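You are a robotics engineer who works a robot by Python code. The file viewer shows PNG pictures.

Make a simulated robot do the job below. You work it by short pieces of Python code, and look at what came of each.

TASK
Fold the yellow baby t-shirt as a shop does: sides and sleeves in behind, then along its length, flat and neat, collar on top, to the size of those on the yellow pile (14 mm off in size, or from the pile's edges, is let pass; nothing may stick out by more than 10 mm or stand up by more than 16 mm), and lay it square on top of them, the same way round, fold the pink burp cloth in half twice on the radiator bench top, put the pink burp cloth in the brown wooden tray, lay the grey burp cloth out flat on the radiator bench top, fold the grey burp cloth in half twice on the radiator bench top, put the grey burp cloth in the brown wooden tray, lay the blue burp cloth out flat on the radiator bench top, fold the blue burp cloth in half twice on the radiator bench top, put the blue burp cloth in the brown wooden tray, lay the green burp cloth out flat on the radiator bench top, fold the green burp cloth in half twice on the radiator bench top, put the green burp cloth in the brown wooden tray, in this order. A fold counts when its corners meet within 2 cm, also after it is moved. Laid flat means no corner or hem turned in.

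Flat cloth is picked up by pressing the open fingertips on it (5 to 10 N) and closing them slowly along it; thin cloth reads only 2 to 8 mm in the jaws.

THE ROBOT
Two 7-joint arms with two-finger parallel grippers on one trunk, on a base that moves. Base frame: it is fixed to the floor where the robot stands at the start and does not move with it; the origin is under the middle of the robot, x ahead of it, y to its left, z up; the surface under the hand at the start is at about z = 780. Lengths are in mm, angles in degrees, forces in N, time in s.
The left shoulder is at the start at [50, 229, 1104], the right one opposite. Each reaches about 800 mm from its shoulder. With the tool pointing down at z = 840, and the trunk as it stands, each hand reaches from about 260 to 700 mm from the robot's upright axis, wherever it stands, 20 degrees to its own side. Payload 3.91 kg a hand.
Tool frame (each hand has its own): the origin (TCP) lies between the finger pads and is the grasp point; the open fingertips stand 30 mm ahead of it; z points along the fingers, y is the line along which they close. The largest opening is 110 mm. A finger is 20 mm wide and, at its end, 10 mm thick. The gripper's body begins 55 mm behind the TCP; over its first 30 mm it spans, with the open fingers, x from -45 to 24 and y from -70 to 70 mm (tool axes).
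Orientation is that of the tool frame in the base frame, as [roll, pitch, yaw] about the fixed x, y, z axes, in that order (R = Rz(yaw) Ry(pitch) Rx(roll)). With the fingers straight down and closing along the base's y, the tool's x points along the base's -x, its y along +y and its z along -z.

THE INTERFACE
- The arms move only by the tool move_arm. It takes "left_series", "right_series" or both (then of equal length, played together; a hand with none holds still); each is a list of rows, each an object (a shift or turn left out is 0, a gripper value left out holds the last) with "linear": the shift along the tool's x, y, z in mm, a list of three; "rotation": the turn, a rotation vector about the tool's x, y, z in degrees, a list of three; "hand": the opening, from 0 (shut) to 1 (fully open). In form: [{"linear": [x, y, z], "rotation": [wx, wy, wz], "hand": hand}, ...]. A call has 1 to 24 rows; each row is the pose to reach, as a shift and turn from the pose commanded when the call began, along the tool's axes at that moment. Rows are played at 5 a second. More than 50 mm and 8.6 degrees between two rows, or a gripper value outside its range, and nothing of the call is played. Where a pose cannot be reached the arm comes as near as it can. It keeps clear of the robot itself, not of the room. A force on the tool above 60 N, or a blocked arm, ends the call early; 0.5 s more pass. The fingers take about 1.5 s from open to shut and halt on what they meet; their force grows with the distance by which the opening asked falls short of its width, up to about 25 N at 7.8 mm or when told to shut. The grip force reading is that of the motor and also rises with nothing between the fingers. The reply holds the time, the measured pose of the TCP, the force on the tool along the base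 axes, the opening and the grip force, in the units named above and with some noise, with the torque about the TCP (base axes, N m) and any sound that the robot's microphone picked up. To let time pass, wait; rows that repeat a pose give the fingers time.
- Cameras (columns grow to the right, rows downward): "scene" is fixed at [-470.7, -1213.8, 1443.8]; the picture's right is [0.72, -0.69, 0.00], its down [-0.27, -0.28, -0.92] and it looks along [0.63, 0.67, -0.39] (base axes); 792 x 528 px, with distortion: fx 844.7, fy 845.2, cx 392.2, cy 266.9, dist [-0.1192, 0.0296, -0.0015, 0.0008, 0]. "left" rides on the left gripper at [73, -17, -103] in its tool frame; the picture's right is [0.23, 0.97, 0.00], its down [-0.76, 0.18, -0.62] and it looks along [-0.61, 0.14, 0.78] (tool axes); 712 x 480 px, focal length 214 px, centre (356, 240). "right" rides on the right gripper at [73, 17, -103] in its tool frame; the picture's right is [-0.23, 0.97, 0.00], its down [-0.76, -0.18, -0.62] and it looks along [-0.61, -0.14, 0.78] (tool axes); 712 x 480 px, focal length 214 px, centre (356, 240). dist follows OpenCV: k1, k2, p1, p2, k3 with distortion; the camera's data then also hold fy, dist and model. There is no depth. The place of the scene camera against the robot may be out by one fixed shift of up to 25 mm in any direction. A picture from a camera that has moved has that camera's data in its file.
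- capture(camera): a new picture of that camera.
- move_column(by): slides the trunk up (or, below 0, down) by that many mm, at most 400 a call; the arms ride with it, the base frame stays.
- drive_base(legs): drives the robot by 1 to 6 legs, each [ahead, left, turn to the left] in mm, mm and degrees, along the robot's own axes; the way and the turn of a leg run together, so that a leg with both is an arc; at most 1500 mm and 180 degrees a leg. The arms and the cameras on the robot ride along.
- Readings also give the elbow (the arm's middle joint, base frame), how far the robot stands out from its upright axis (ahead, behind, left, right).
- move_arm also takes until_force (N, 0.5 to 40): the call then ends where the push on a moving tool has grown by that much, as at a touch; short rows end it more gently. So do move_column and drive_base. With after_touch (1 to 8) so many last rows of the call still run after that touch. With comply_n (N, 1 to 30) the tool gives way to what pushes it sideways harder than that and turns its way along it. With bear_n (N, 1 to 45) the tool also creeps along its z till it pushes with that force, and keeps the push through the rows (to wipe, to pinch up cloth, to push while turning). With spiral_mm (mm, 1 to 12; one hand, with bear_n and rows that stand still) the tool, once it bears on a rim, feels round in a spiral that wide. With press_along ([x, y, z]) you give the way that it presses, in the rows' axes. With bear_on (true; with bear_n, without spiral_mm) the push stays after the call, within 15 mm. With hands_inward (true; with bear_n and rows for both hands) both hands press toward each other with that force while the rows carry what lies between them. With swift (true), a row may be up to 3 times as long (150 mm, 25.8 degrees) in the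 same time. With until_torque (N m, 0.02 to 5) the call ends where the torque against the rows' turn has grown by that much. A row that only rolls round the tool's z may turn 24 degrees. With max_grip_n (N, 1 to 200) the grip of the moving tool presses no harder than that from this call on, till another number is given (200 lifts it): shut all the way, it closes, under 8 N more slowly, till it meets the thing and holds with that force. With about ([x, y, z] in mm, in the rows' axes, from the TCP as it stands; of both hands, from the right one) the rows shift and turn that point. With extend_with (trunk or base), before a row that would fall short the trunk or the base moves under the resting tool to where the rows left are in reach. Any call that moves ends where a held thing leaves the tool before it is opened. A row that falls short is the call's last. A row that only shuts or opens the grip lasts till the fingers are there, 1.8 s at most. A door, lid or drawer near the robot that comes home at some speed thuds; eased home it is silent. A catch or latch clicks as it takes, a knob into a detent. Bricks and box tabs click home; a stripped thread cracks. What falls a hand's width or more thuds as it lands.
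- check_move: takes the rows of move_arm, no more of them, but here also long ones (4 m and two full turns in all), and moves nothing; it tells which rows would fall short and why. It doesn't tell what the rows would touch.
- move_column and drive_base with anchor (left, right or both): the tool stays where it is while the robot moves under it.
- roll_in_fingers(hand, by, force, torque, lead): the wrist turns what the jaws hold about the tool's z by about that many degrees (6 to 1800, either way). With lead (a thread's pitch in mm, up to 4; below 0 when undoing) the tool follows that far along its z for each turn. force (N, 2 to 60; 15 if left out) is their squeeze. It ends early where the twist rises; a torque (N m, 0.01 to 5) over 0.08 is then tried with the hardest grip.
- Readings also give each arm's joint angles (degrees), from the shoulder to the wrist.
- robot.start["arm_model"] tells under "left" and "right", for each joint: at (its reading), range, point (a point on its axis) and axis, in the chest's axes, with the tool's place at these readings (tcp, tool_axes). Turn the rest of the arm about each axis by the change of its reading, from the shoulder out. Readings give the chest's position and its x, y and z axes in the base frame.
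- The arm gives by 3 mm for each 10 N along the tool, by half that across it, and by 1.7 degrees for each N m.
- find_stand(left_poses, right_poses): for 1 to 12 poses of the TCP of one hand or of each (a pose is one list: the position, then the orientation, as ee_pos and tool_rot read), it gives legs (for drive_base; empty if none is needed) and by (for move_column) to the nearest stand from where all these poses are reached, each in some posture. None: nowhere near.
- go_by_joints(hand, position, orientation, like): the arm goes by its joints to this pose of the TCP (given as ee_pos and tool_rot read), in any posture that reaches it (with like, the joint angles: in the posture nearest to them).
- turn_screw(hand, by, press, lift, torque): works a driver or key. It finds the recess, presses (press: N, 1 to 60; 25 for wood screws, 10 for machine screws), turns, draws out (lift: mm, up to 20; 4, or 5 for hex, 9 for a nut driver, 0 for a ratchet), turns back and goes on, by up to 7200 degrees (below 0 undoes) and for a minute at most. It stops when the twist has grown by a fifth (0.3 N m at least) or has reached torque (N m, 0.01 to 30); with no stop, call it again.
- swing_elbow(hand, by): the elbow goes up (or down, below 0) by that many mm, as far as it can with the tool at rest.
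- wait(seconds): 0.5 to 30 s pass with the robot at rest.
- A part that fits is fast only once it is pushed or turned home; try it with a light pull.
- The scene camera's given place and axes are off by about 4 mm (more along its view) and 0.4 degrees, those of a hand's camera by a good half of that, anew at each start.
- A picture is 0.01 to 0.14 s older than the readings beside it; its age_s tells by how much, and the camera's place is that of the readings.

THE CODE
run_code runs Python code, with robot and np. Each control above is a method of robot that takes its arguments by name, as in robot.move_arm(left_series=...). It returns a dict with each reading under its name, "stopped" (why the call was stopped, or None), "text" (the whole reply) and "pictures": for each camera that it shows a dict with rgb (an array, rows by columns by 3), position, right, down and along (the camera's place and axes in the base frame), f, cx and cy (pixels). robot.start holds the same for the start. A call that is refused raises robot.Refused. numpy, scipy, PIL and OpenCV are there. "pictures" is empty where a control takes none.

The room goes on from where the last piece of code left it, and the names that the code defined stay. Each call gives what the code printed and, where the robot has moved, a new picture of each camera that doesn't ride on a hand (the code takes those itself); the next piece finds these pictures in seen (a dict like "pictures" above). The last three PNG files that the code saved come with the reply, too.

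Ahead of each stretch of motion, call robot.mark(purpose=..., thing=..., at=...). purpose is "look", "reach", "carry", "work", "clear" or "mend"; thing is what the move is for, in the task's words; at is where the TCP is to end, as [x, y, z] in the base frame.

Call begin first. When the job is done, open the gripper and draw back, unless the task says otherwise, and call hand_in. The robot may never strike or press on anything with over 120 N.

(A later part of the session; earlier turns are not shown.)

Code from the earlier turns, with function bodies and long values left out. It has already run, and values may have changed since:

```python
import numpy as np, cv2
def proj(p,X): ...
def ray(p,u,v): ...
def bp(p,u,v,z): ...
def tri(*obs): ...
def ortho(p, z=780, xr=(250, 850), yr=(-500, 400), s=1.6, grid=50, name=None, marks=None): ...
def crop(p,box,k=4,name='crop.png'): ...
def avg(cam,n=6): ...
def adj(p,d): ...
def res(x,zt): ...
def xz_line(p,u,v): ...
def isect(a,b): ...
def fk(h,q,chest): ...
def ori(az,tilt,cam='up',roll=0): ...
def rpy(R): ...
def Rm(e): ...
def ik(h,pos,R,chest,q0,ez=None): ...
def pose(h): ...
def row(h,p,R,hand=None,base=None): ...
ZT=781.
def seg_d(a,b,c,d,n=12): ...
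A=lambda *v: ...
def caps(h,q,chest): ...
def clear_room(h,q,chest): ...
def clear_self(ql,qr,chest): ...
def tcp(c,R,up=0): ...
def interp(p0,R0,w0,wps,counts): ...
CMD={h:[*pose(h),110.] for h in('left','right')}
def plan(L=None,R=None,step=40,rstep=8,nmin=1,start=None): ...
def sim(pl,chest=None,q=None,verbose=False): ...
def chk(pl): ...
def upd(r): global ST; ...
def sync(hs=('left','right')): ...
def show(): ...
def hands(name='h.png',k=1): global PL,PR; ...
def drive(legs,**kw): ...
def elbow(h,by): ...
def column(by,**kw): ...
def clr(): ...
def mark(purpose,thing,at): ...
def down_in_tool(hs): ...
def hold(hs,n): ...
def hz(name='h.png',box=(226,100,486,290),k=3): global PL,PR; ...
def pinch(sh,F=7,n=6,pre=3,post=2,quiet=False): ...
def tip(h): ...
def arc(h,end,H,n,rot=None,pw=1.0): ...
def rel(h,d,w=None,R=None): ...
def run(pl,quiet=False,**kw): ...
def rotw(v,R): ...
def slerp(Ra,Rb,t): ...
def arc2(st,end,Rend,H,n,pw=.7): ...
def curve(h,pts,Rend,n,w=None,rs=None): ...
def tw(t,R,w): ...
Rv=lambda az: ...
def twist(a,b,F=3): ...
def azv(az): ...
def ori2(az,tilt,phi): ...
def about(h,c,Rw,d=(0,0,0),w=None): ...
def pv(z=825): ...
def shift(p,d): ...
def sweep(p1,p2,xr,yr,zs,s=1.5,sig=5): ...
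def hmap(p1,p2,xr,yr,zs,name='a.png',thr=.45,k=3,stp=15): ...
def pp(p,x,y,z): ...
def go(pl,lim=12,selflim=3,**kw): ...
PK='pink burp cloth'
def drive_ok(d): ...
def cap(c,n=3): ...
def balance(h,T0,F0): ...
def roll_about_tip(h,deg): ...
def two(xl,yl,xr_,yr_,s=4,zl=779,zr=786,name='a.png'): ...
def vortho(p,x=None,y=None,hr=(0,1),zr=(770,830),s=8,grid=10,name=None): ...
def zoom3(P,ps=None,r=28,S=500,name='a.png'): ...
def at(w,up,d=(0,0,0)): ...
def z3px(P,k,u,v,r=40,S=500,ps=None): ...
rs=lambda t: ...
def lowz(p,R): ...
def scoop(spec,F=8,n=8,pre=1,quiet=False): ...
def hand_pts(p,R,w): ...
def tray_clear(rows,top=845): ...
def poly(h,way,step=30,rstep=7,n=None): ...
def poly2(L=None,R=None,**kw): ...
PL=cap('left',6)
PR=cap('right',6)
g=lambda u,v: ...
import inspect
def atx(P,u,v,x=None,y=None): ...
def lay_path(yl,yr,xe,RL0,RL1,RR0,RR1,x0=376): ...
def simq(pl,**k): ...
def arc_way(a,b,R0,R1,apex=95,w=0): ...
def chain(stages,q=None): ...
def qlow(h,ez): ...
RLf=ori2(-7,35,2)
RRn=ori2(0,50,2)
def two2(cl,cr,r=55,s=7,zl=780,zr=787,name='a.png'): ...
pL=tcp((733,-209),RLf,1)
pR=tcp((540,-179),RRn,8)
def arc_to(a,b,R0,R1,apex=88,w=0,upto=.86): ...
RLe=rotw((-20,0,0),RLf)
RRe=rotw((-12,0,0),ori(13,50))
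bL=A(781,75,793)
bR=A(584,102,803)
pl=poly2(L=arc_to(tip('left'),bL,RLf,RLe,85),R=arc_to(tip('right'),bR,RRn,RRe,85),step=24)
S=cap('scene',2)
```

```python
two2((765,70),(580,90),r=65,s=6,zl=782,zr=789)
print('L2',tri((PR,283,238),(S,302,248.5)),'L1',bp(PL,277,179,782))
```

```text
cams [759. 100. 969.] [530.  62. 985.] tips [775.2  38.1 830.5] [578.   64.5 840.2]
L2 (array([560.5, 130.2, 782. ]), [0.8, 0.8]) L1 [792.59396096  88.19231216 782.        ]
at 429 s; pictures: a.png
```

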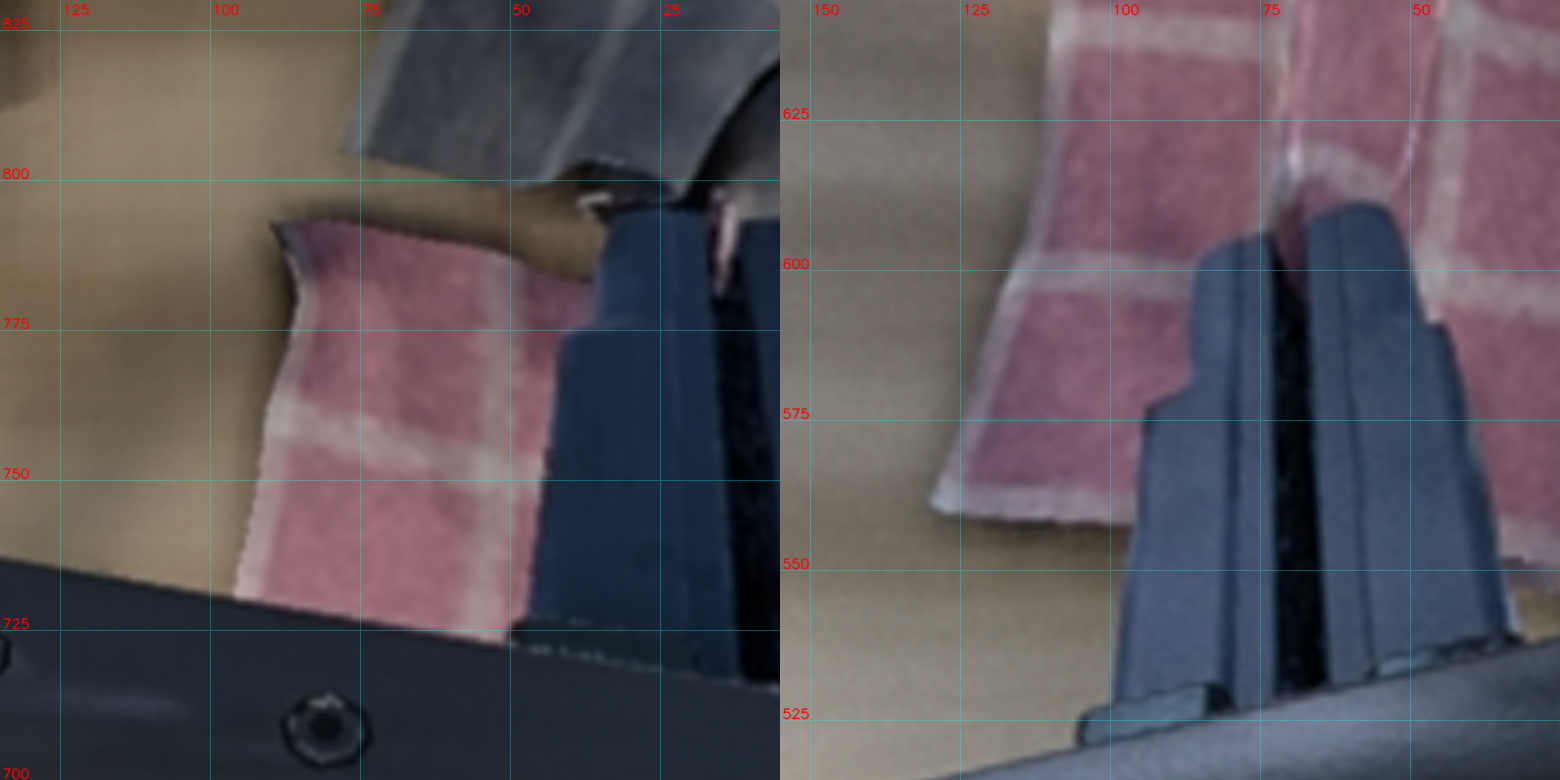

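```python
def pile_clear(rows):
    best=1e9
    for p,R,w in rows:
        x,y,z=hand_pts(p,R,w).T
        d=np.sqrt(np.maximum(0,771-x)**2+np.maximum(0,np.maximum(137-y,y-297))**2+np.maximum(0,z-850)**2);best=min(best,d.min())
    return round(best,1)
bL=A(778,65,792);bR=A(586,99,802);u=azv(82)
pl=poly2(L=[(bL-8*u+A(0,0,14),RLe,0),(bL,RLe,0)],R=[(bR-8*u+A(0,0,14),RRe,0),(bR,RRe,0)],step=12)
print(pile_clear(pl['left']),lowz(*pl['right'][-1][:2]))
mark('work',PK,pl['left'][-1][0])
go(pl,quiet=True)
RL2=rotw((-8,0,0),RLf)
pl=poly2(L=[(bL+A(0,0,2),RLe,14),(bL+12*u+A(-1,0,3),RLe,16),(bL+28*u+A(-5,0,8),rotw((-14,0,0),RLf),16),(bL+A(-30,35,50),ori(-15,42),16),(A(700,130,865),ori(-35,42),26)],
         R=[(bR+A(0,0,2),RRe,14),(bR+12*u+A(0,0,3),RRe,16),(bR+28*u+A(0,0,8),RRe,16),(bR+A(-10,30,40),ori(22,48),16),(A(545,30,860),ori(45,42),26)],step=22)
print(pile_clear(pl['left']))
mark('clear',PK,pl['left'][-1][0])
go(pl)
hands();S=cap('scene',2);crop(S,(270,160,490,320),5,'s.png')
```

```text
13.7 811.9416994808636
{'left': (73, 'wrist', 'towel2'), 'right': (76, 'elbow', 'bar'), 'self': (20, 'fore', 'cam')}
  reply: ['stops so far: 1']
13.2
{'left': (47, 'wrist', 'lstrut'), 'right': (61, 'elbow', 'rstrut'), 'self': (7, 'fore', 'cam')}
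  reply: ['stops so far: 1']
t 433.4 stopped None base [99.9, -90.0, -0.0] chest [99.6, -89.2, 1108.3]
  left [683.6, 141.5, 887.3] [-179.8, -42.4, -35.2] F [0.0, -0.1, 0.4] w 26.2 g 0.0 elb [332.0, 385.1, 1055.1] q [73, 56, -81, 95, -103, 43, 5] err [ 0. -0.  0.]
  right [530.3, 16.0, 882.9] [-179.8, -42.0, 45.2] F [0.2, -0.8, -0.1] w 25.5 g 0.1 elb [455.8, -366.0, 1100.0] q [89, 12, -105, 108, -136, 54, 70] err [-0.5  0.2  0.6]
[(47, 'wrist', 'lstrut'), (55, 'elbow', 'rstrut')] (91, 'body', 'fing')
at 433 s; pictures: scene, h.png, s.png
```

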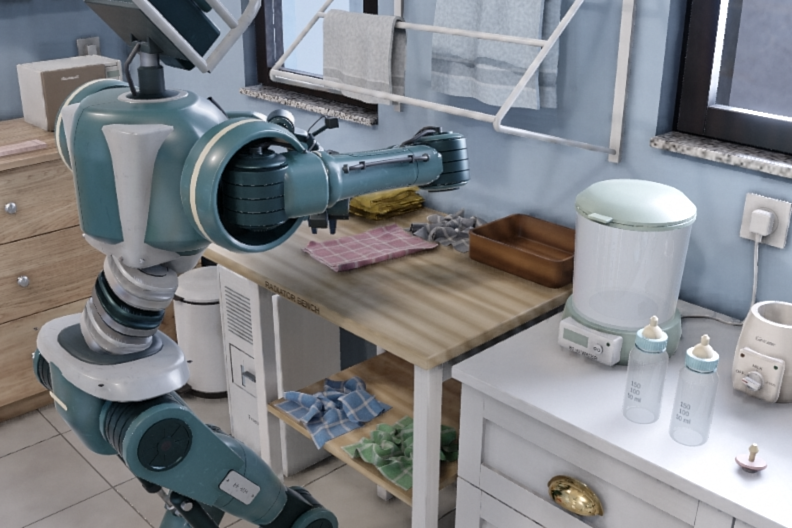

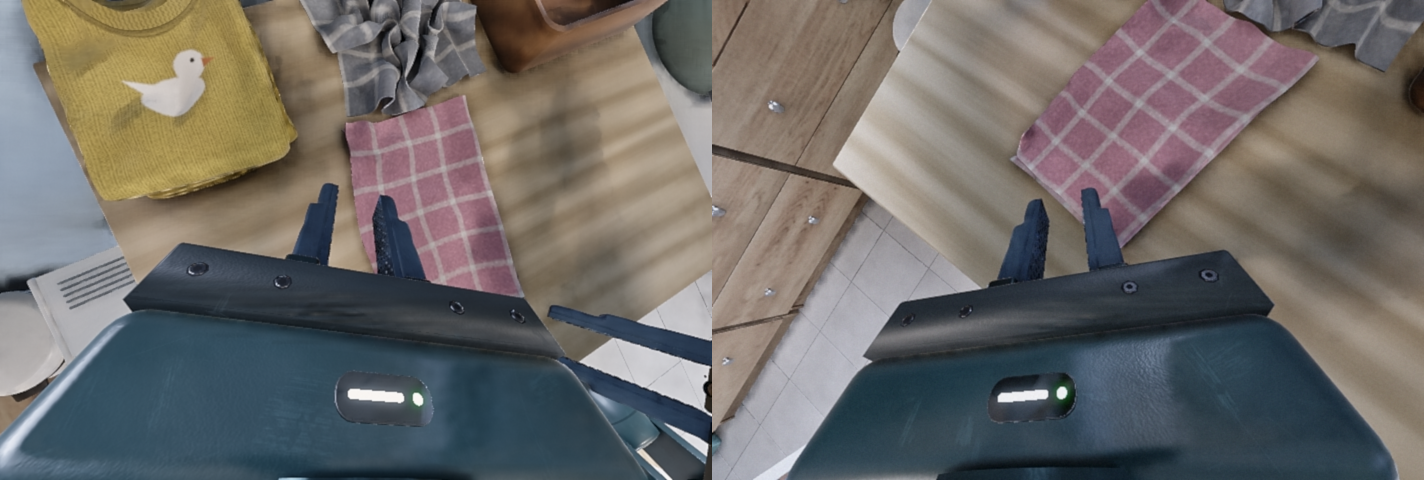

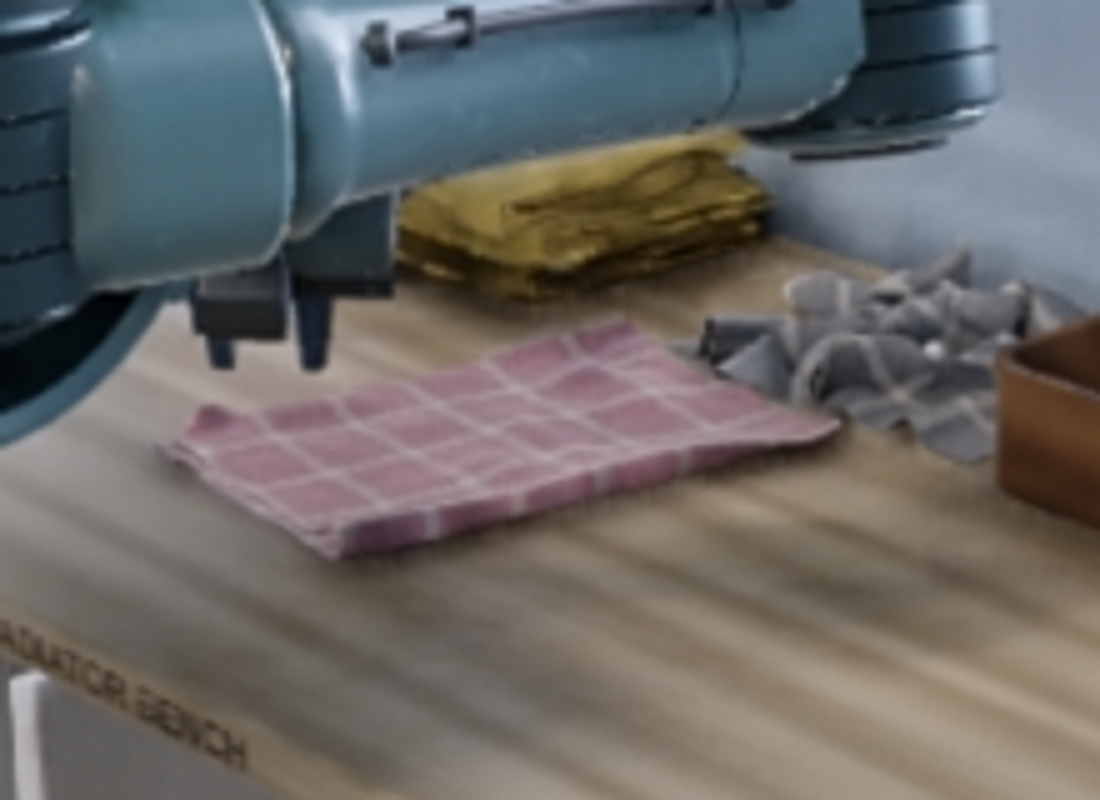

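```python
ortho(PR,790,xr=(510,830),yr=(-110,160),s=3.2,grid=20,name='b.png')
ortho(PL,783,xr=(510,830),yr=(-110,160),s=3.2,grid=20,name='a.png')
crop(PR,(285,115,365,195),10,'c.png')
```

```text
at 433 s; pictures: b.png, a.png, c.png
```

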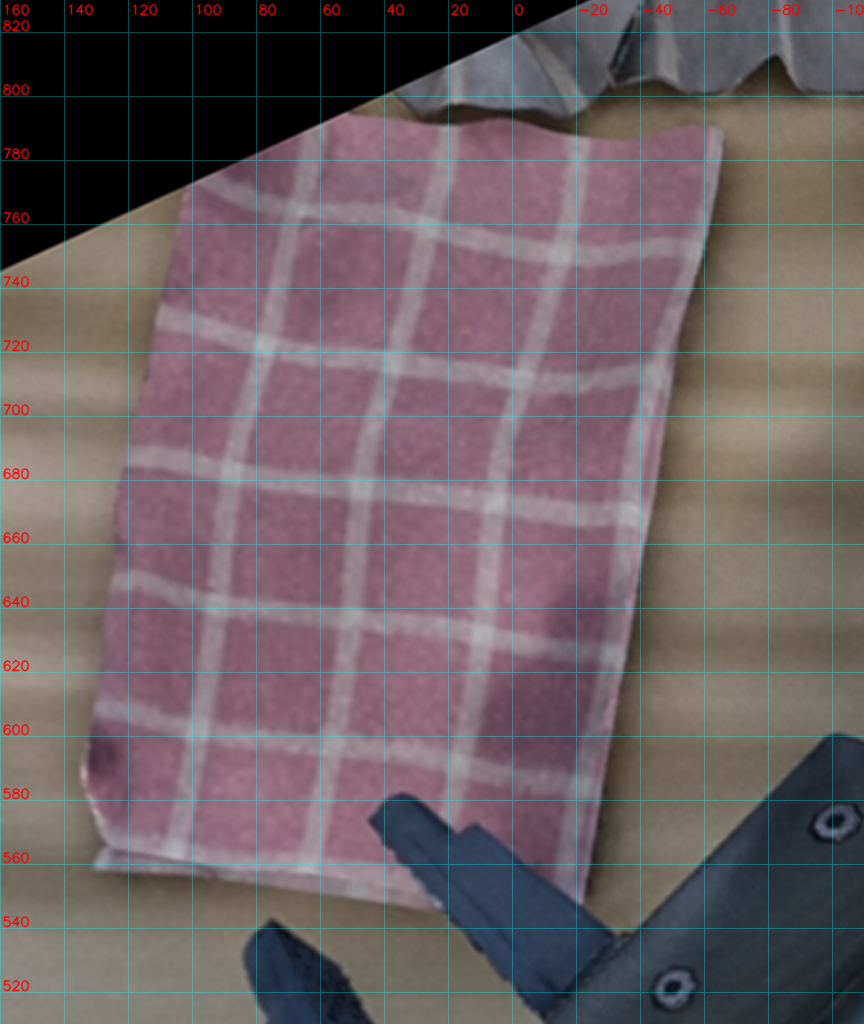

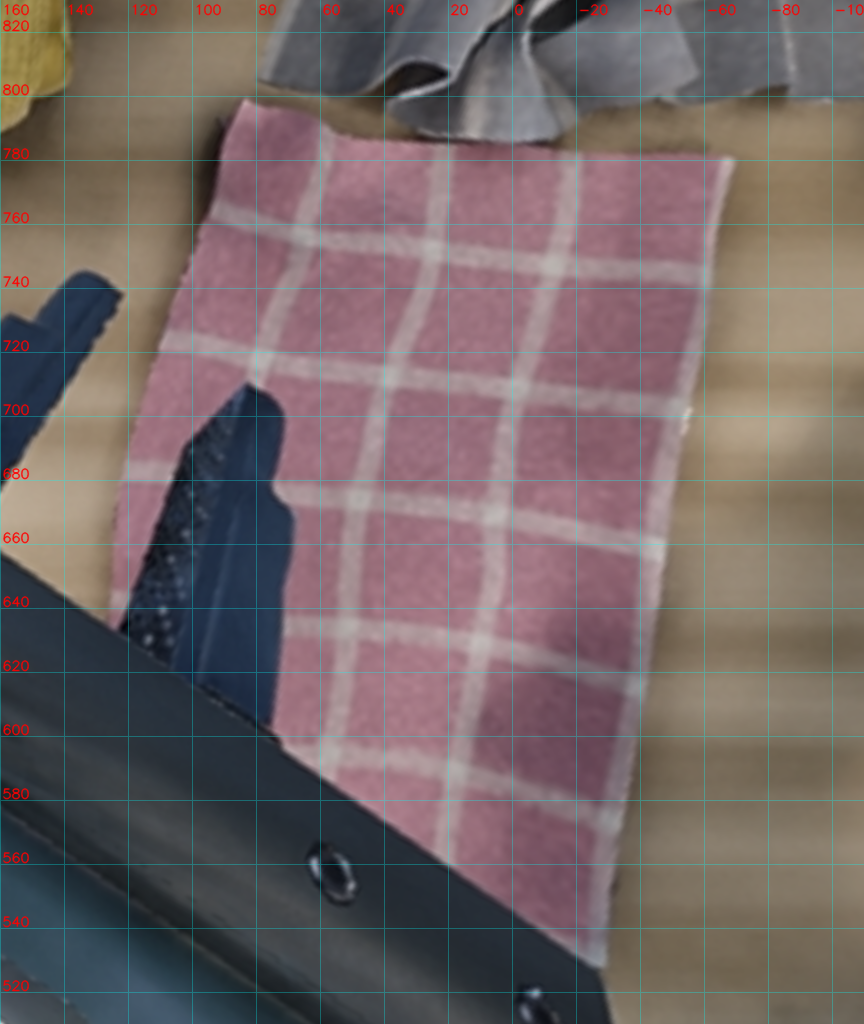

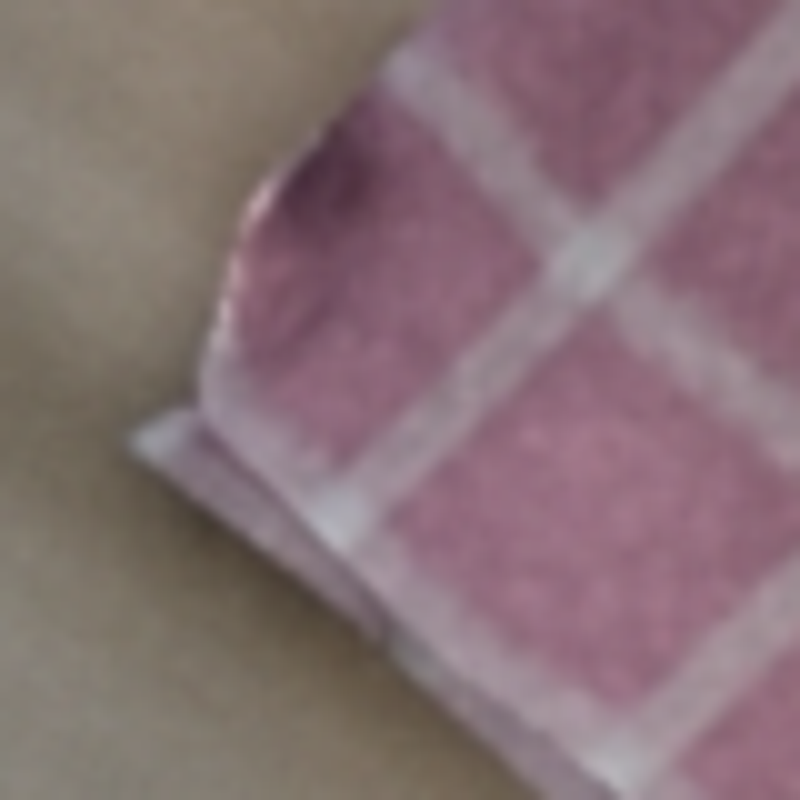

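```python
RL_=ori2(-94,35,5.5);RR_=ori2(80,35,-5.5)
pL=tcp((564,112),RL_,26);pR=tcp((551,-4),RR_,30)
pl=poly2(L=[((620,140,845),ori(-66,38),30),(pL+30*RL_[:,2],RL_,32)],R=[(pR+30*RR_[:,2],RR_,32)],step=34)
mark('reach',PK,pL)
go(pl)
hands();two2((565,105),(555,5),zl=782,zr=789)
```

```text
{'left': (45, 'wrist', 'lstrut'), 'right': (55, 'elbow', 'rstrut'), 'self': (71, 'fing', 'fing')}
  reply: ['stops so far: 1']
t 435.6 stopped None base [99.9, -89.9, -0.0] chest [99.4, -89.1, 1108.1]
  left [561.5, 121.9, 835.2] [-173.1, -34.6, -97.8] F [0.2, 0.0, 0.0] w 32.2 g 0.2 elb [307.8, 397.0, 1037.2] q [64, 60, -78, 98, -74, 60, -68] err [-0.5 -0.9 -0.8]
  right [546.6, -13.5, 840.6] [173.6, -35.0, 83.9] F [-0.2, -0.5, -0.5] w 31.5 g 0.0 elb [453.0, -377.9, 1136.2] q [97, 14, -119, 98, -97, 27, 7] err [0.2 0.5 0.6]
[(85, 'wrist', 'lstrut'), (55, 'elbow', 'bar')] (70, 'fing', 'fing')
cams [566. 123. 963.] [555. -15. 968.] tips [563.1 105.5 811.6] [551.7   2.5 815.6]
at 436 s; pictures: scene, h.png, a.png
```

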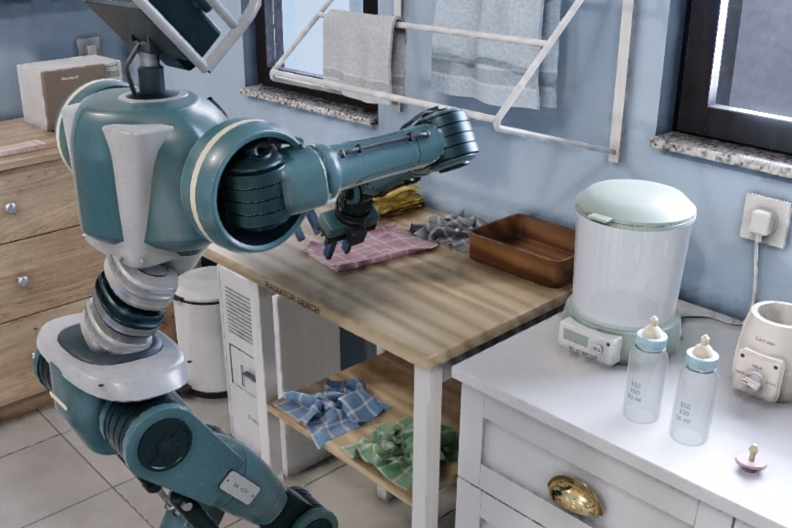

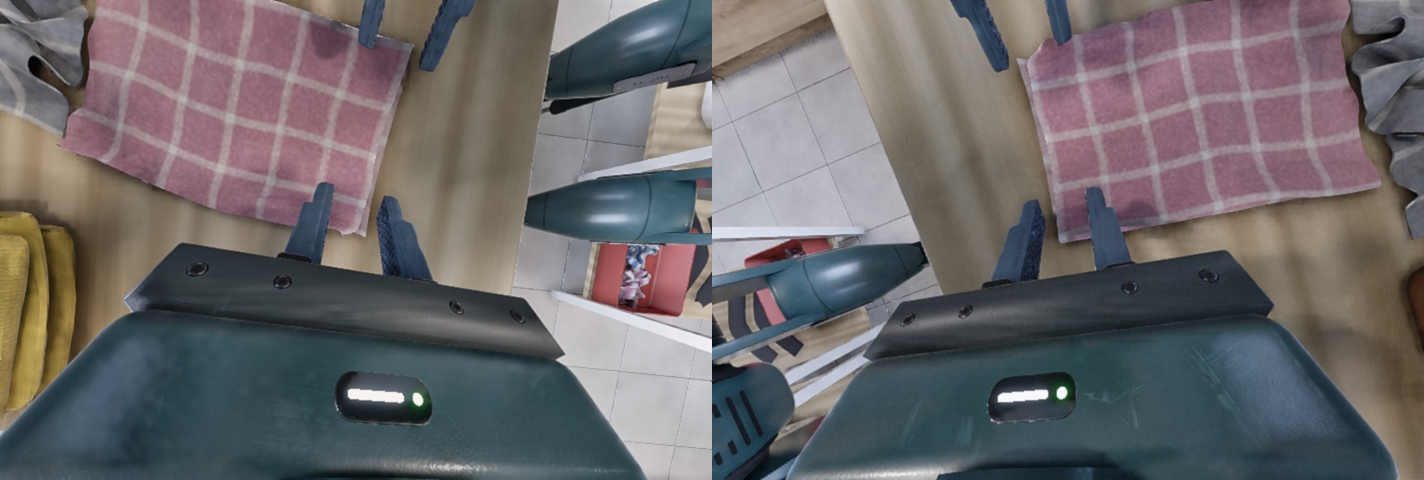

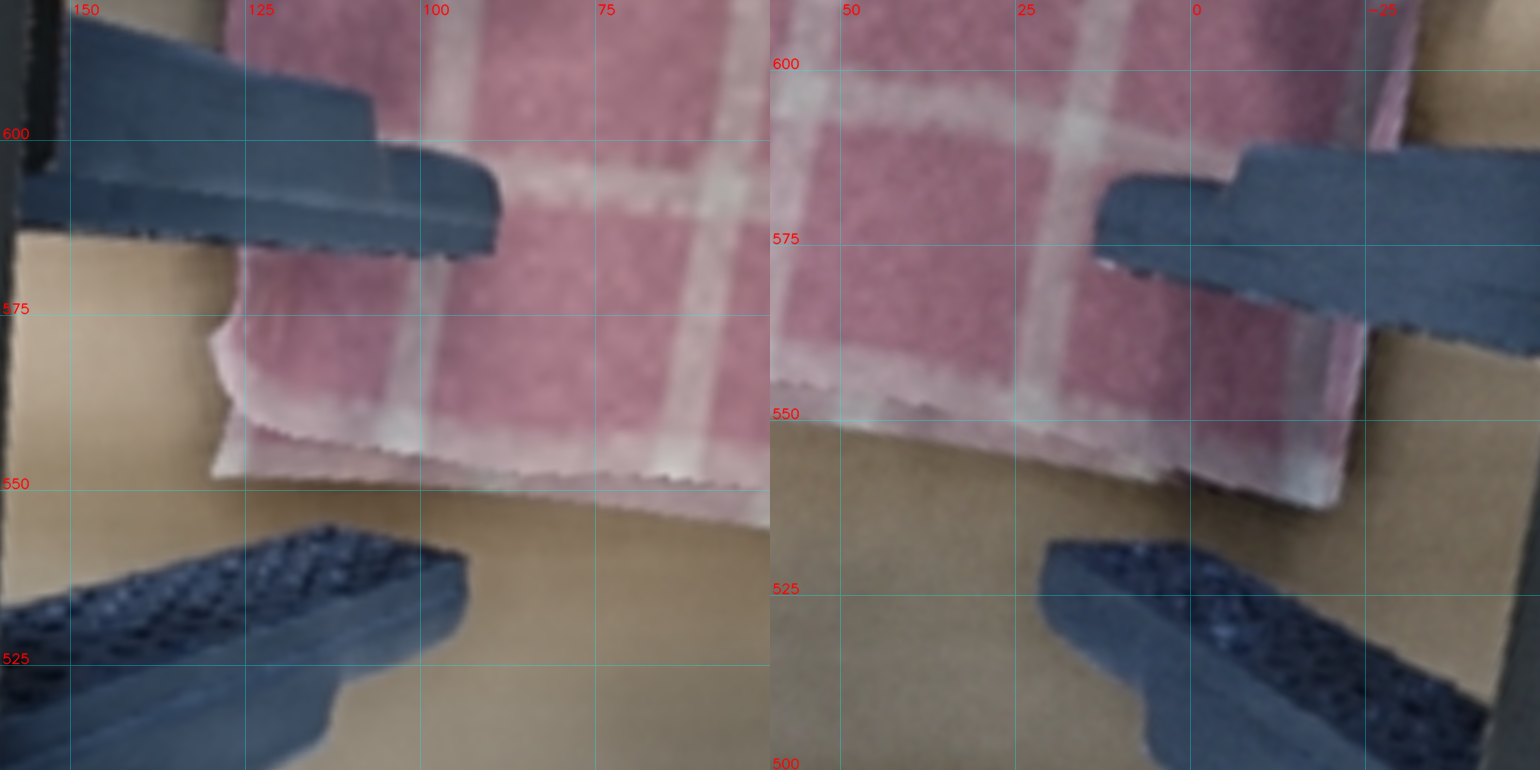

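```python
pL=tcp((563,114),RL_,3);pR=tcp((552,-4),RR_,10)
mark('reach',PK,pL)
go(plan(L=[(pL,RL_,32)],R=[(pR,RR_,32)],step=12),quiet=True)
scoop({'left':(-94,35,5.5,8,azv(-4),.42),'right':(80,35,-5.5,-8,azv(-10),.42)},F=7,n=7,pre=3)
print(tip('left'),tip('right'));hz()
```

```text
{'left': (95, 'wrist', 'lstrut'), 'right': (54, 'elbow', 'bar'), 'self': (72, 'fing', 'fing')}
  reply: ['stops so far: 1']
  reply: ['stops so far: 1']
t 443.8 stopped None base [99.9, -89.9, -0.0] chest [98.1, -89.6, 1108.2]
  left [573.1, 122.3, 805.8] [-169.9, -35.1, -99.9] F [-1.3, -2.0, 7.1] w 3.2 g 16.0 elb [311.0, 390.7, 1023.1] q [61, 58, -78, 94, -75, 56, -73] err [0. 0. 0.]
  right [558.2, -14.6, 814.5] [170.5, -35.3, 86.0] F [-1.6, 1.1, 8.0] w 4.0 g 3.7 elb [455.1, -373.1, 1115.9] q [93, 13, -120, 94, -103, 25, 8] err [0. 0. 0.]
[(114, 'wrist', 'lstrut'), (55, 'elbow', 'rstrut')] (71, 'fing', 'fing')
[575.36281838 104.66553158 781.63587004] [564.33206151   2.11093565 790.35165738]
at 444 s; pictures: scene, h.png
```

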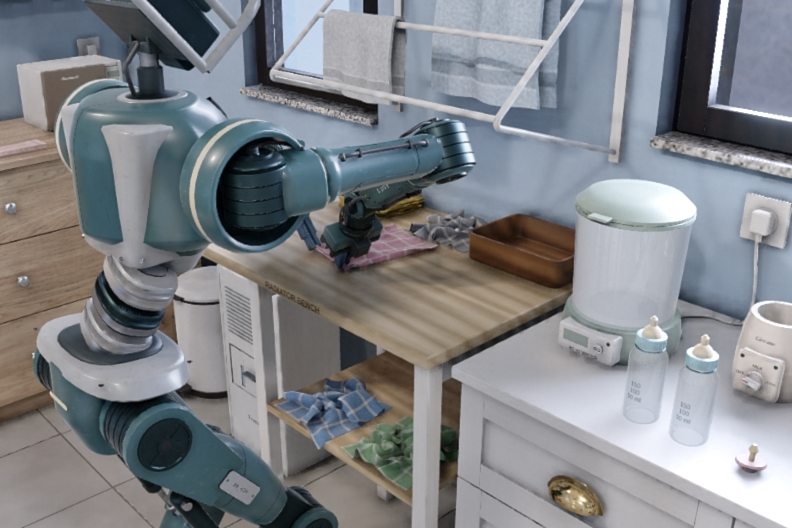

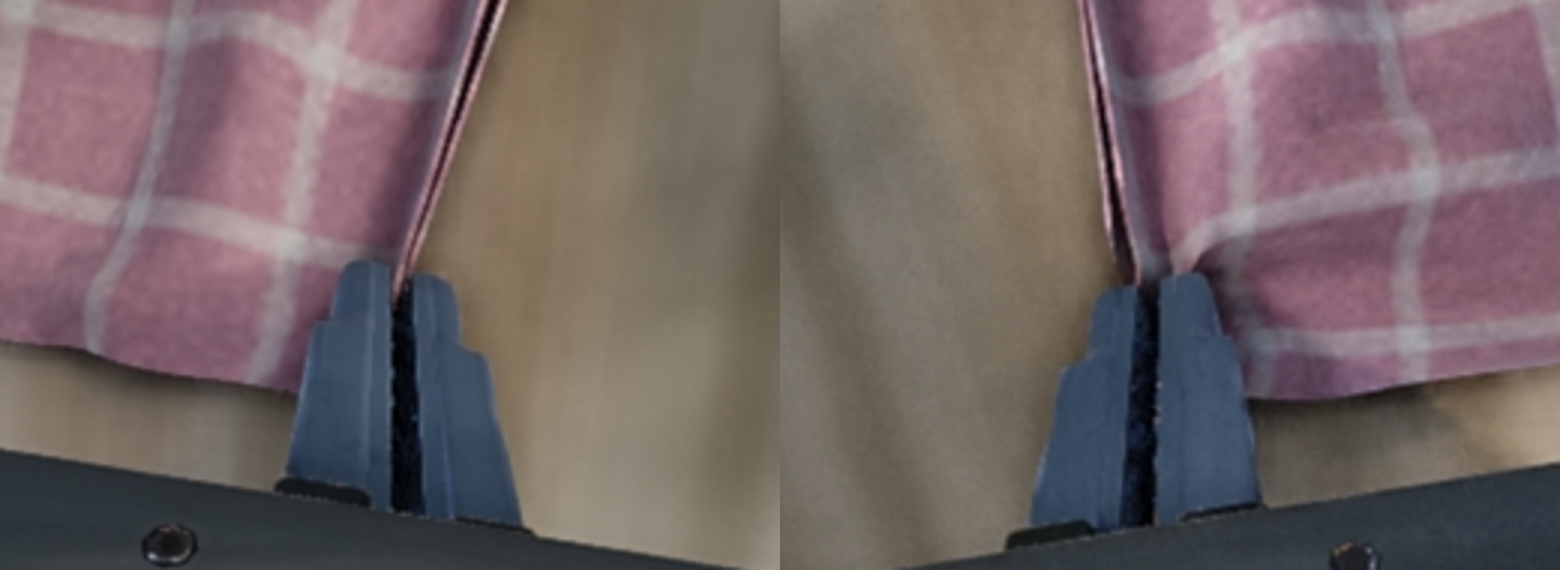

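```python
r=robot.wait(seconds=0.5);upd(r);show()
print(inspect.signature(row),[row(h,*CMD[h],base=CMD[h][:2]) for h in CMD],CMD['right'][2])
print(r['text'])
```

```text
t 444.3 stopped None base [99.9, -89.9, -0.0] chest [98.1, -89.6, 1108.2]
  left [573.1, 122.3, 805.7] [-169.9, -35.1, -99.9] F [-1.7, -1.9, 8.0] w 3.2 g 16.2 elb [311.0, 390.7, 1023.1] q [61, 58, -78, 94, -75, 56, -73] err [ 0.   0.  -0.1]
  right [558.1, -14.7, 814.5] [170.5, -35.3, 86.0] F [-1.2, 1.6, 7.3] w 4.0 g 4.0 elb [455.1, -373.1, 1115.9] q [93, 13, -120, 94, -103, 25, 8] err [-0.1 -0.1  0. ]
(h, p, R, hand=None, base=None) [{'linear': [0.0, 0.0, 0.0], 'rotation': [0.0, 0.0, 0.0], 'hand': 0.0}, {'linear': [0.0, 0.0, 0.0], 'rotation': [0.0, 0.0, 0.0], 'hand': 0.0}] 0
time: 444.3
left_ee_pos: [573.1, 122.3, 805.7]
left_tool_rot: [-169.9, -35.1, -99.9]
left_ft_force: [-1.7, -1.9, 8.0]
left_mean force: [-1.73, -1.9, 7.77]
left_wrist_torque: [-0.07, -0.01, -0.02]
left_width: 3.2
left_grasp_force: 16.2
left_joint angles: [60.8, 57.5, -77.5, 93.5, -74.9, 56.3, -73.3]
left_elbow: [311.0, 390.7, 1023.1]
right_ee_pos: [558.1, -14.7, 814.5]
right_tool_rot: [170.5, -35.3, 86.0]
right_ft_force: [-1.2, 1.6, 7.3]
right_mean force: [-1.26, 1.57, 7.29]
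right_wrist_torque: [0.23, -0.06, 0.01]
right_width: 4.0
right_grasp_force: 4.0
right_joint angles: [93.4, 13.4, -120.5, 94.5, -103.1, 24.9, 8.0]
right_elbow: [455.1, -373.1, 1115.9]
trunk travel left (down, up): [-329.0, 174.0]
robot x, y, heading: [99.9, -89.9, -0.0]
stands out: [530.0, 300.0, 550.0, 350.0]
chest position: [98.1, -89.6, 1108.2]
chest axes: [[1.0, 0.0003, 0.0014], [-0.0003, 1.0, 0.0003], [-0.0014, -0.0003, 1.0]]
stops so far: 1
at 444 s; pictures: scene
```

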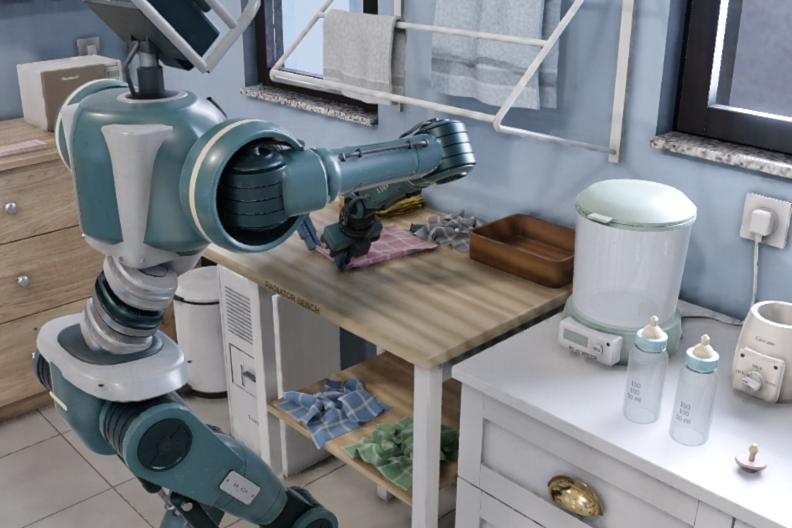

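```python
p,R,_=CMD['right']
mark('reach',PK,p)
run({'right':[(p,R,5.0),(p,R,0),(p,R,0)]})
```

```text
reply: ['stops so far: 1']
t 446.3 stopped None base [99.9, -89.9, -0.0] chest [98.5, -89.7, 1108.2]
  left [573.3, 122.4, 805.7] [-170.0, -35.1, -99.9] F [-2.1, -1.5, 8.2] w 3.2 g 15.6 elb [311.0, 390.7, 1023.1] q [61, 58, -78, 94, -75, 56, -73] err [ 0.2  0.1 -0.1]
  right [558.4, -13.6, 815.1] [170.3, -35.6, 86.2] F [0.2, -0.5, 1.4] w 2.2 g 24.5 elb [454.8, -374.1, 1114.8] q [93, 14, -120, 95, -104, 25, 8] err [0.2 1.  0.6]
[(114, 'wrist', 'lstrut'), (55, 'elbow', 'rstrut')] (70, 'fing', 'fing')
at 446 s; pictures: scene
```

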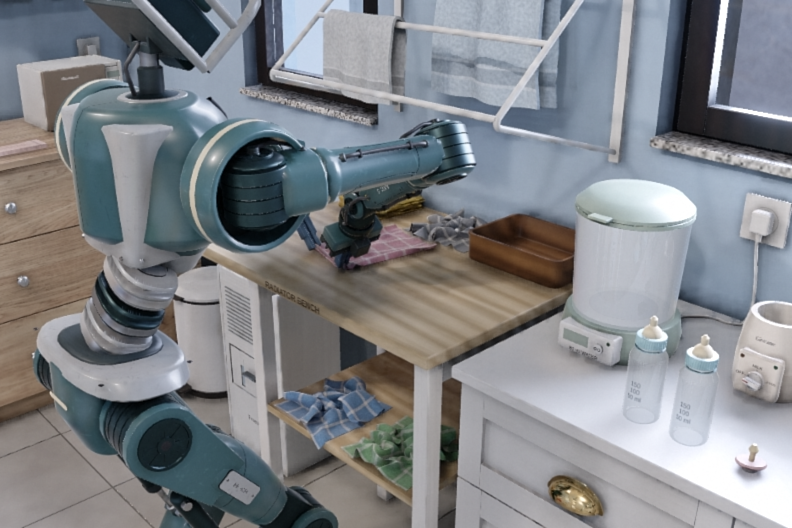

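```python
def pinch(sh,F=7,n=5,pre=3,post=3,quiet=False):
    pl={}
    for h,d in sh.items():
        p,R,w=CMD[h];d=np.asarray(d,float)
        pl[h]=[(p.copy(),R,w)]*pre+[(p+d*i/(n+1),R,w+(7-w)*i/n) for i in range(1,n+1)]+[(p+d,R,0)]*post
    r=run(pl,bear_n=F,press_along=down_in_tool(list(sh)),quiet=quiet)
    for h in sh: print(h,'contact z',round(pose(h)[0][2]-tcp((0,0),CMD[h][1])[2]+ZT,1))
    return r
def scoop(spec,F=7,n=6,pre=3,quiet=False):
    pl={}
    for h,(az,ti,p0,p1,d,share) in spec.items():
        t=tip(h);w=CMD[h][2];R0=CMD[h][1];rows=[(CMD[h][0].copy(),R0,w)]*pre
        for i in range(1,n+2):
            f=i/(n+1);R=rotw(azv(az)*(p1-p0)*f,R0);rows.append((t+np.asarray(d,float)*share*(w-3)*f-30*R[:,2],R,w+(7-w)*i/n if i<=n else 0))
        rows+=[(rows[-1][0],rows[-1][1],0)]*2;pl[h]=rows
    return run(pl,bear_n=F,press_along=down_in_tool(list(spec)),quiet=quiet)
RL1=ori2(-86,35,10);RR1=ori2(88,35,-10)
tl,tr=tip('left'),tip('right')
pl=poly2(L=[(tl+A(-8,-2,14),CMD['left'][1],0),((520,75,800),slerp(CMD['left'][1],RL1,.6),0),((462,68,798),RL1,0)],
         R=[(tr+A(-8,-2,14),CMD['right'][1],0),((518,-27,808),slerp(CMD['right'][1],RR1,.6),0),((467,-34,806),RR1,0)],step=17)
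mark('work',PK,pl['left'][-1][0])
go(pl)
hands();S=cap('scene',2);crop(S,(270,180,490,340),5,'s.png')
```

```text
{'left': (103, 'wrist', 'lstrut'), 'right': (56, 'elbow', 'bar'), 'self': (69, 'fing', 'fing')}
  reply: ['stops so far: 1']
t 448.5 stopped None base [99.9, -89.9, -0.0] chest [99.5, -89.4, 1107.9]
  left [457.0, 85.1, 817.8] [-168.3, -33.9, -92.5] F [0.1, -0.6, -0.1] w 3.2 g 15.6 elb [250.9, 426.0, 1044.0] q [56, 71, -82, 127, -101, 44, -38] err [0. 0. 0.]
  right [463.2, -52.1, 826.5] [167.9, -33.8, 94.4] F [0.0, 0.1, -0.6] w 2.2 g 25.2 elb [440.0, -427.0, 1115.1] q [93, 24, -119, 118, -125, 33, 22] err [0. 0. 0.]
[(174, 'wrist', 'bar'), (80, 'elbow', 'bar')] (71, 'fing', 'fing')
at 448 s; pictures: scene, h.png, s.png
```

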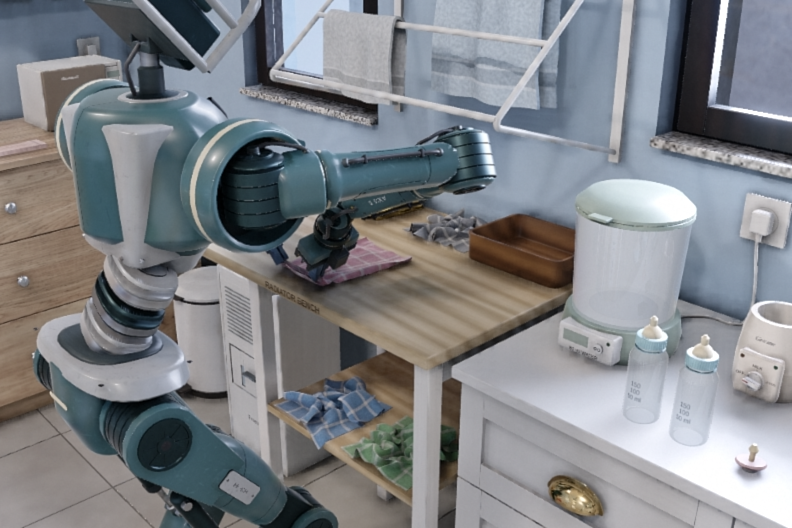

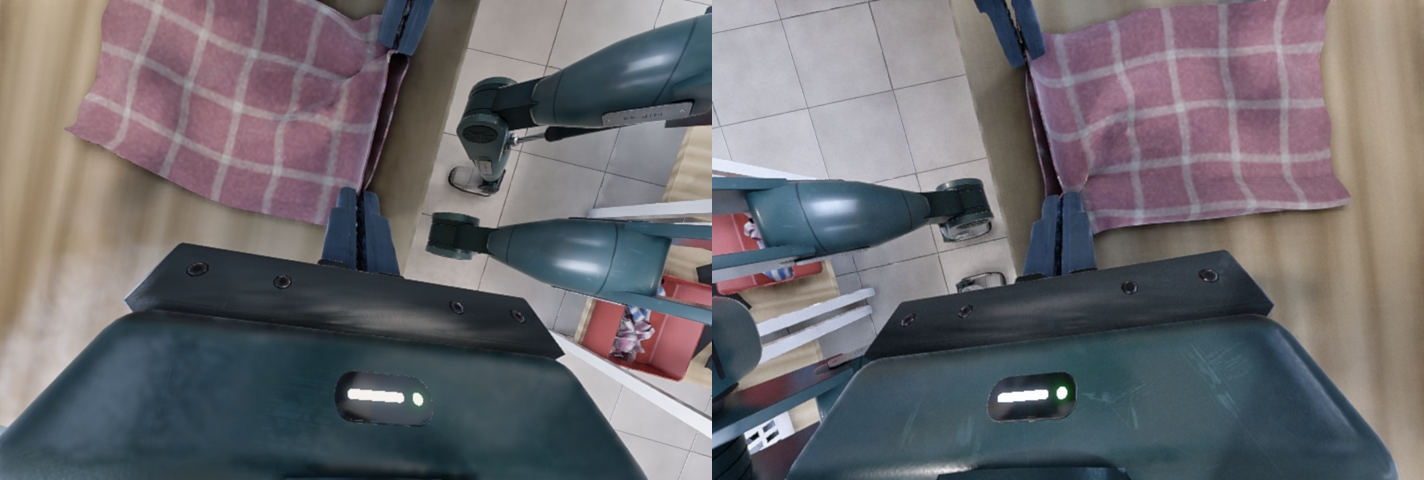

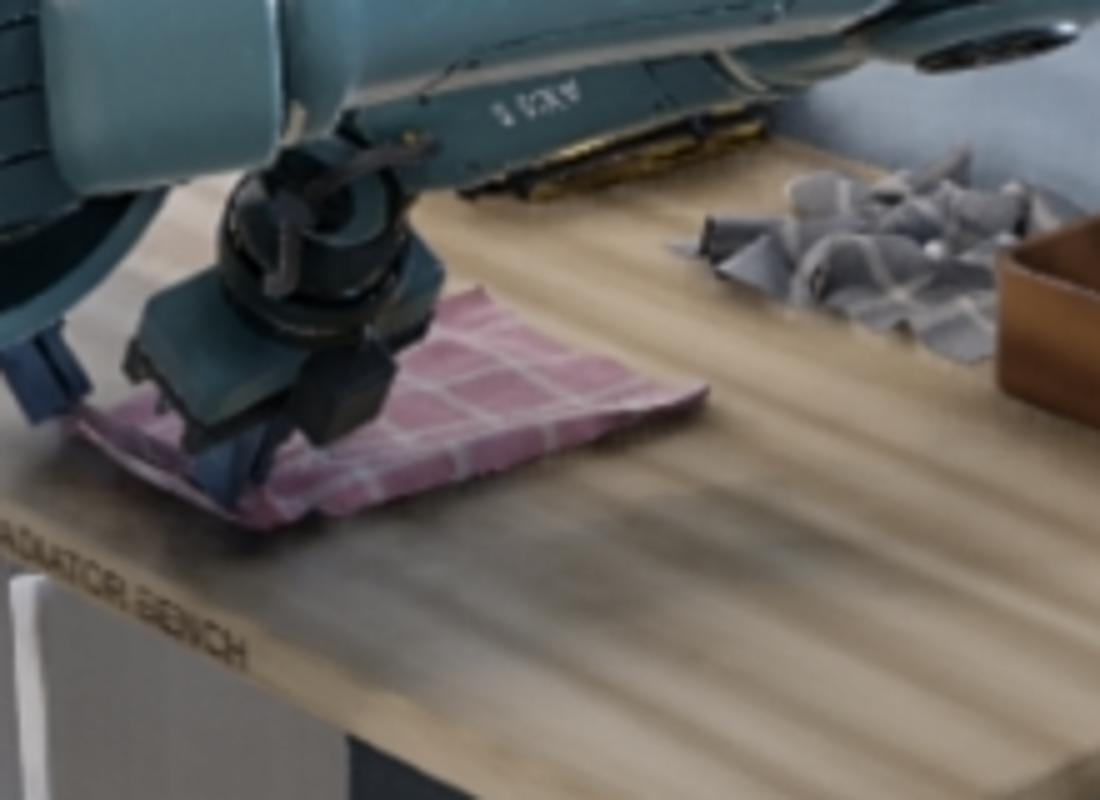

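```python
ortho(PL,783,xr=(430,730),yr=(-100,130),s=3.4,grid=20,name='a.png')
ortho(PR,790,xr=(430,730),yr=(-100,130),s=3.4,grid=20,name='b.png')
from PIL import Image
a=Image.fromarray(PL['rgb'][0:130,340:450]).resize((770,910),Image.BICUBIC);b=Image.fromarray(PR['rgb'][0:130,270:380]).resize((770,910),Image.BICUBIC)
im=Image.new('RGB',(1540,910));im.paste(a,(0,0));im.paste(b,(770,0));im.save('c.png')
```

```text
at 448 s; pictures: a.png, b.png, c.png
```

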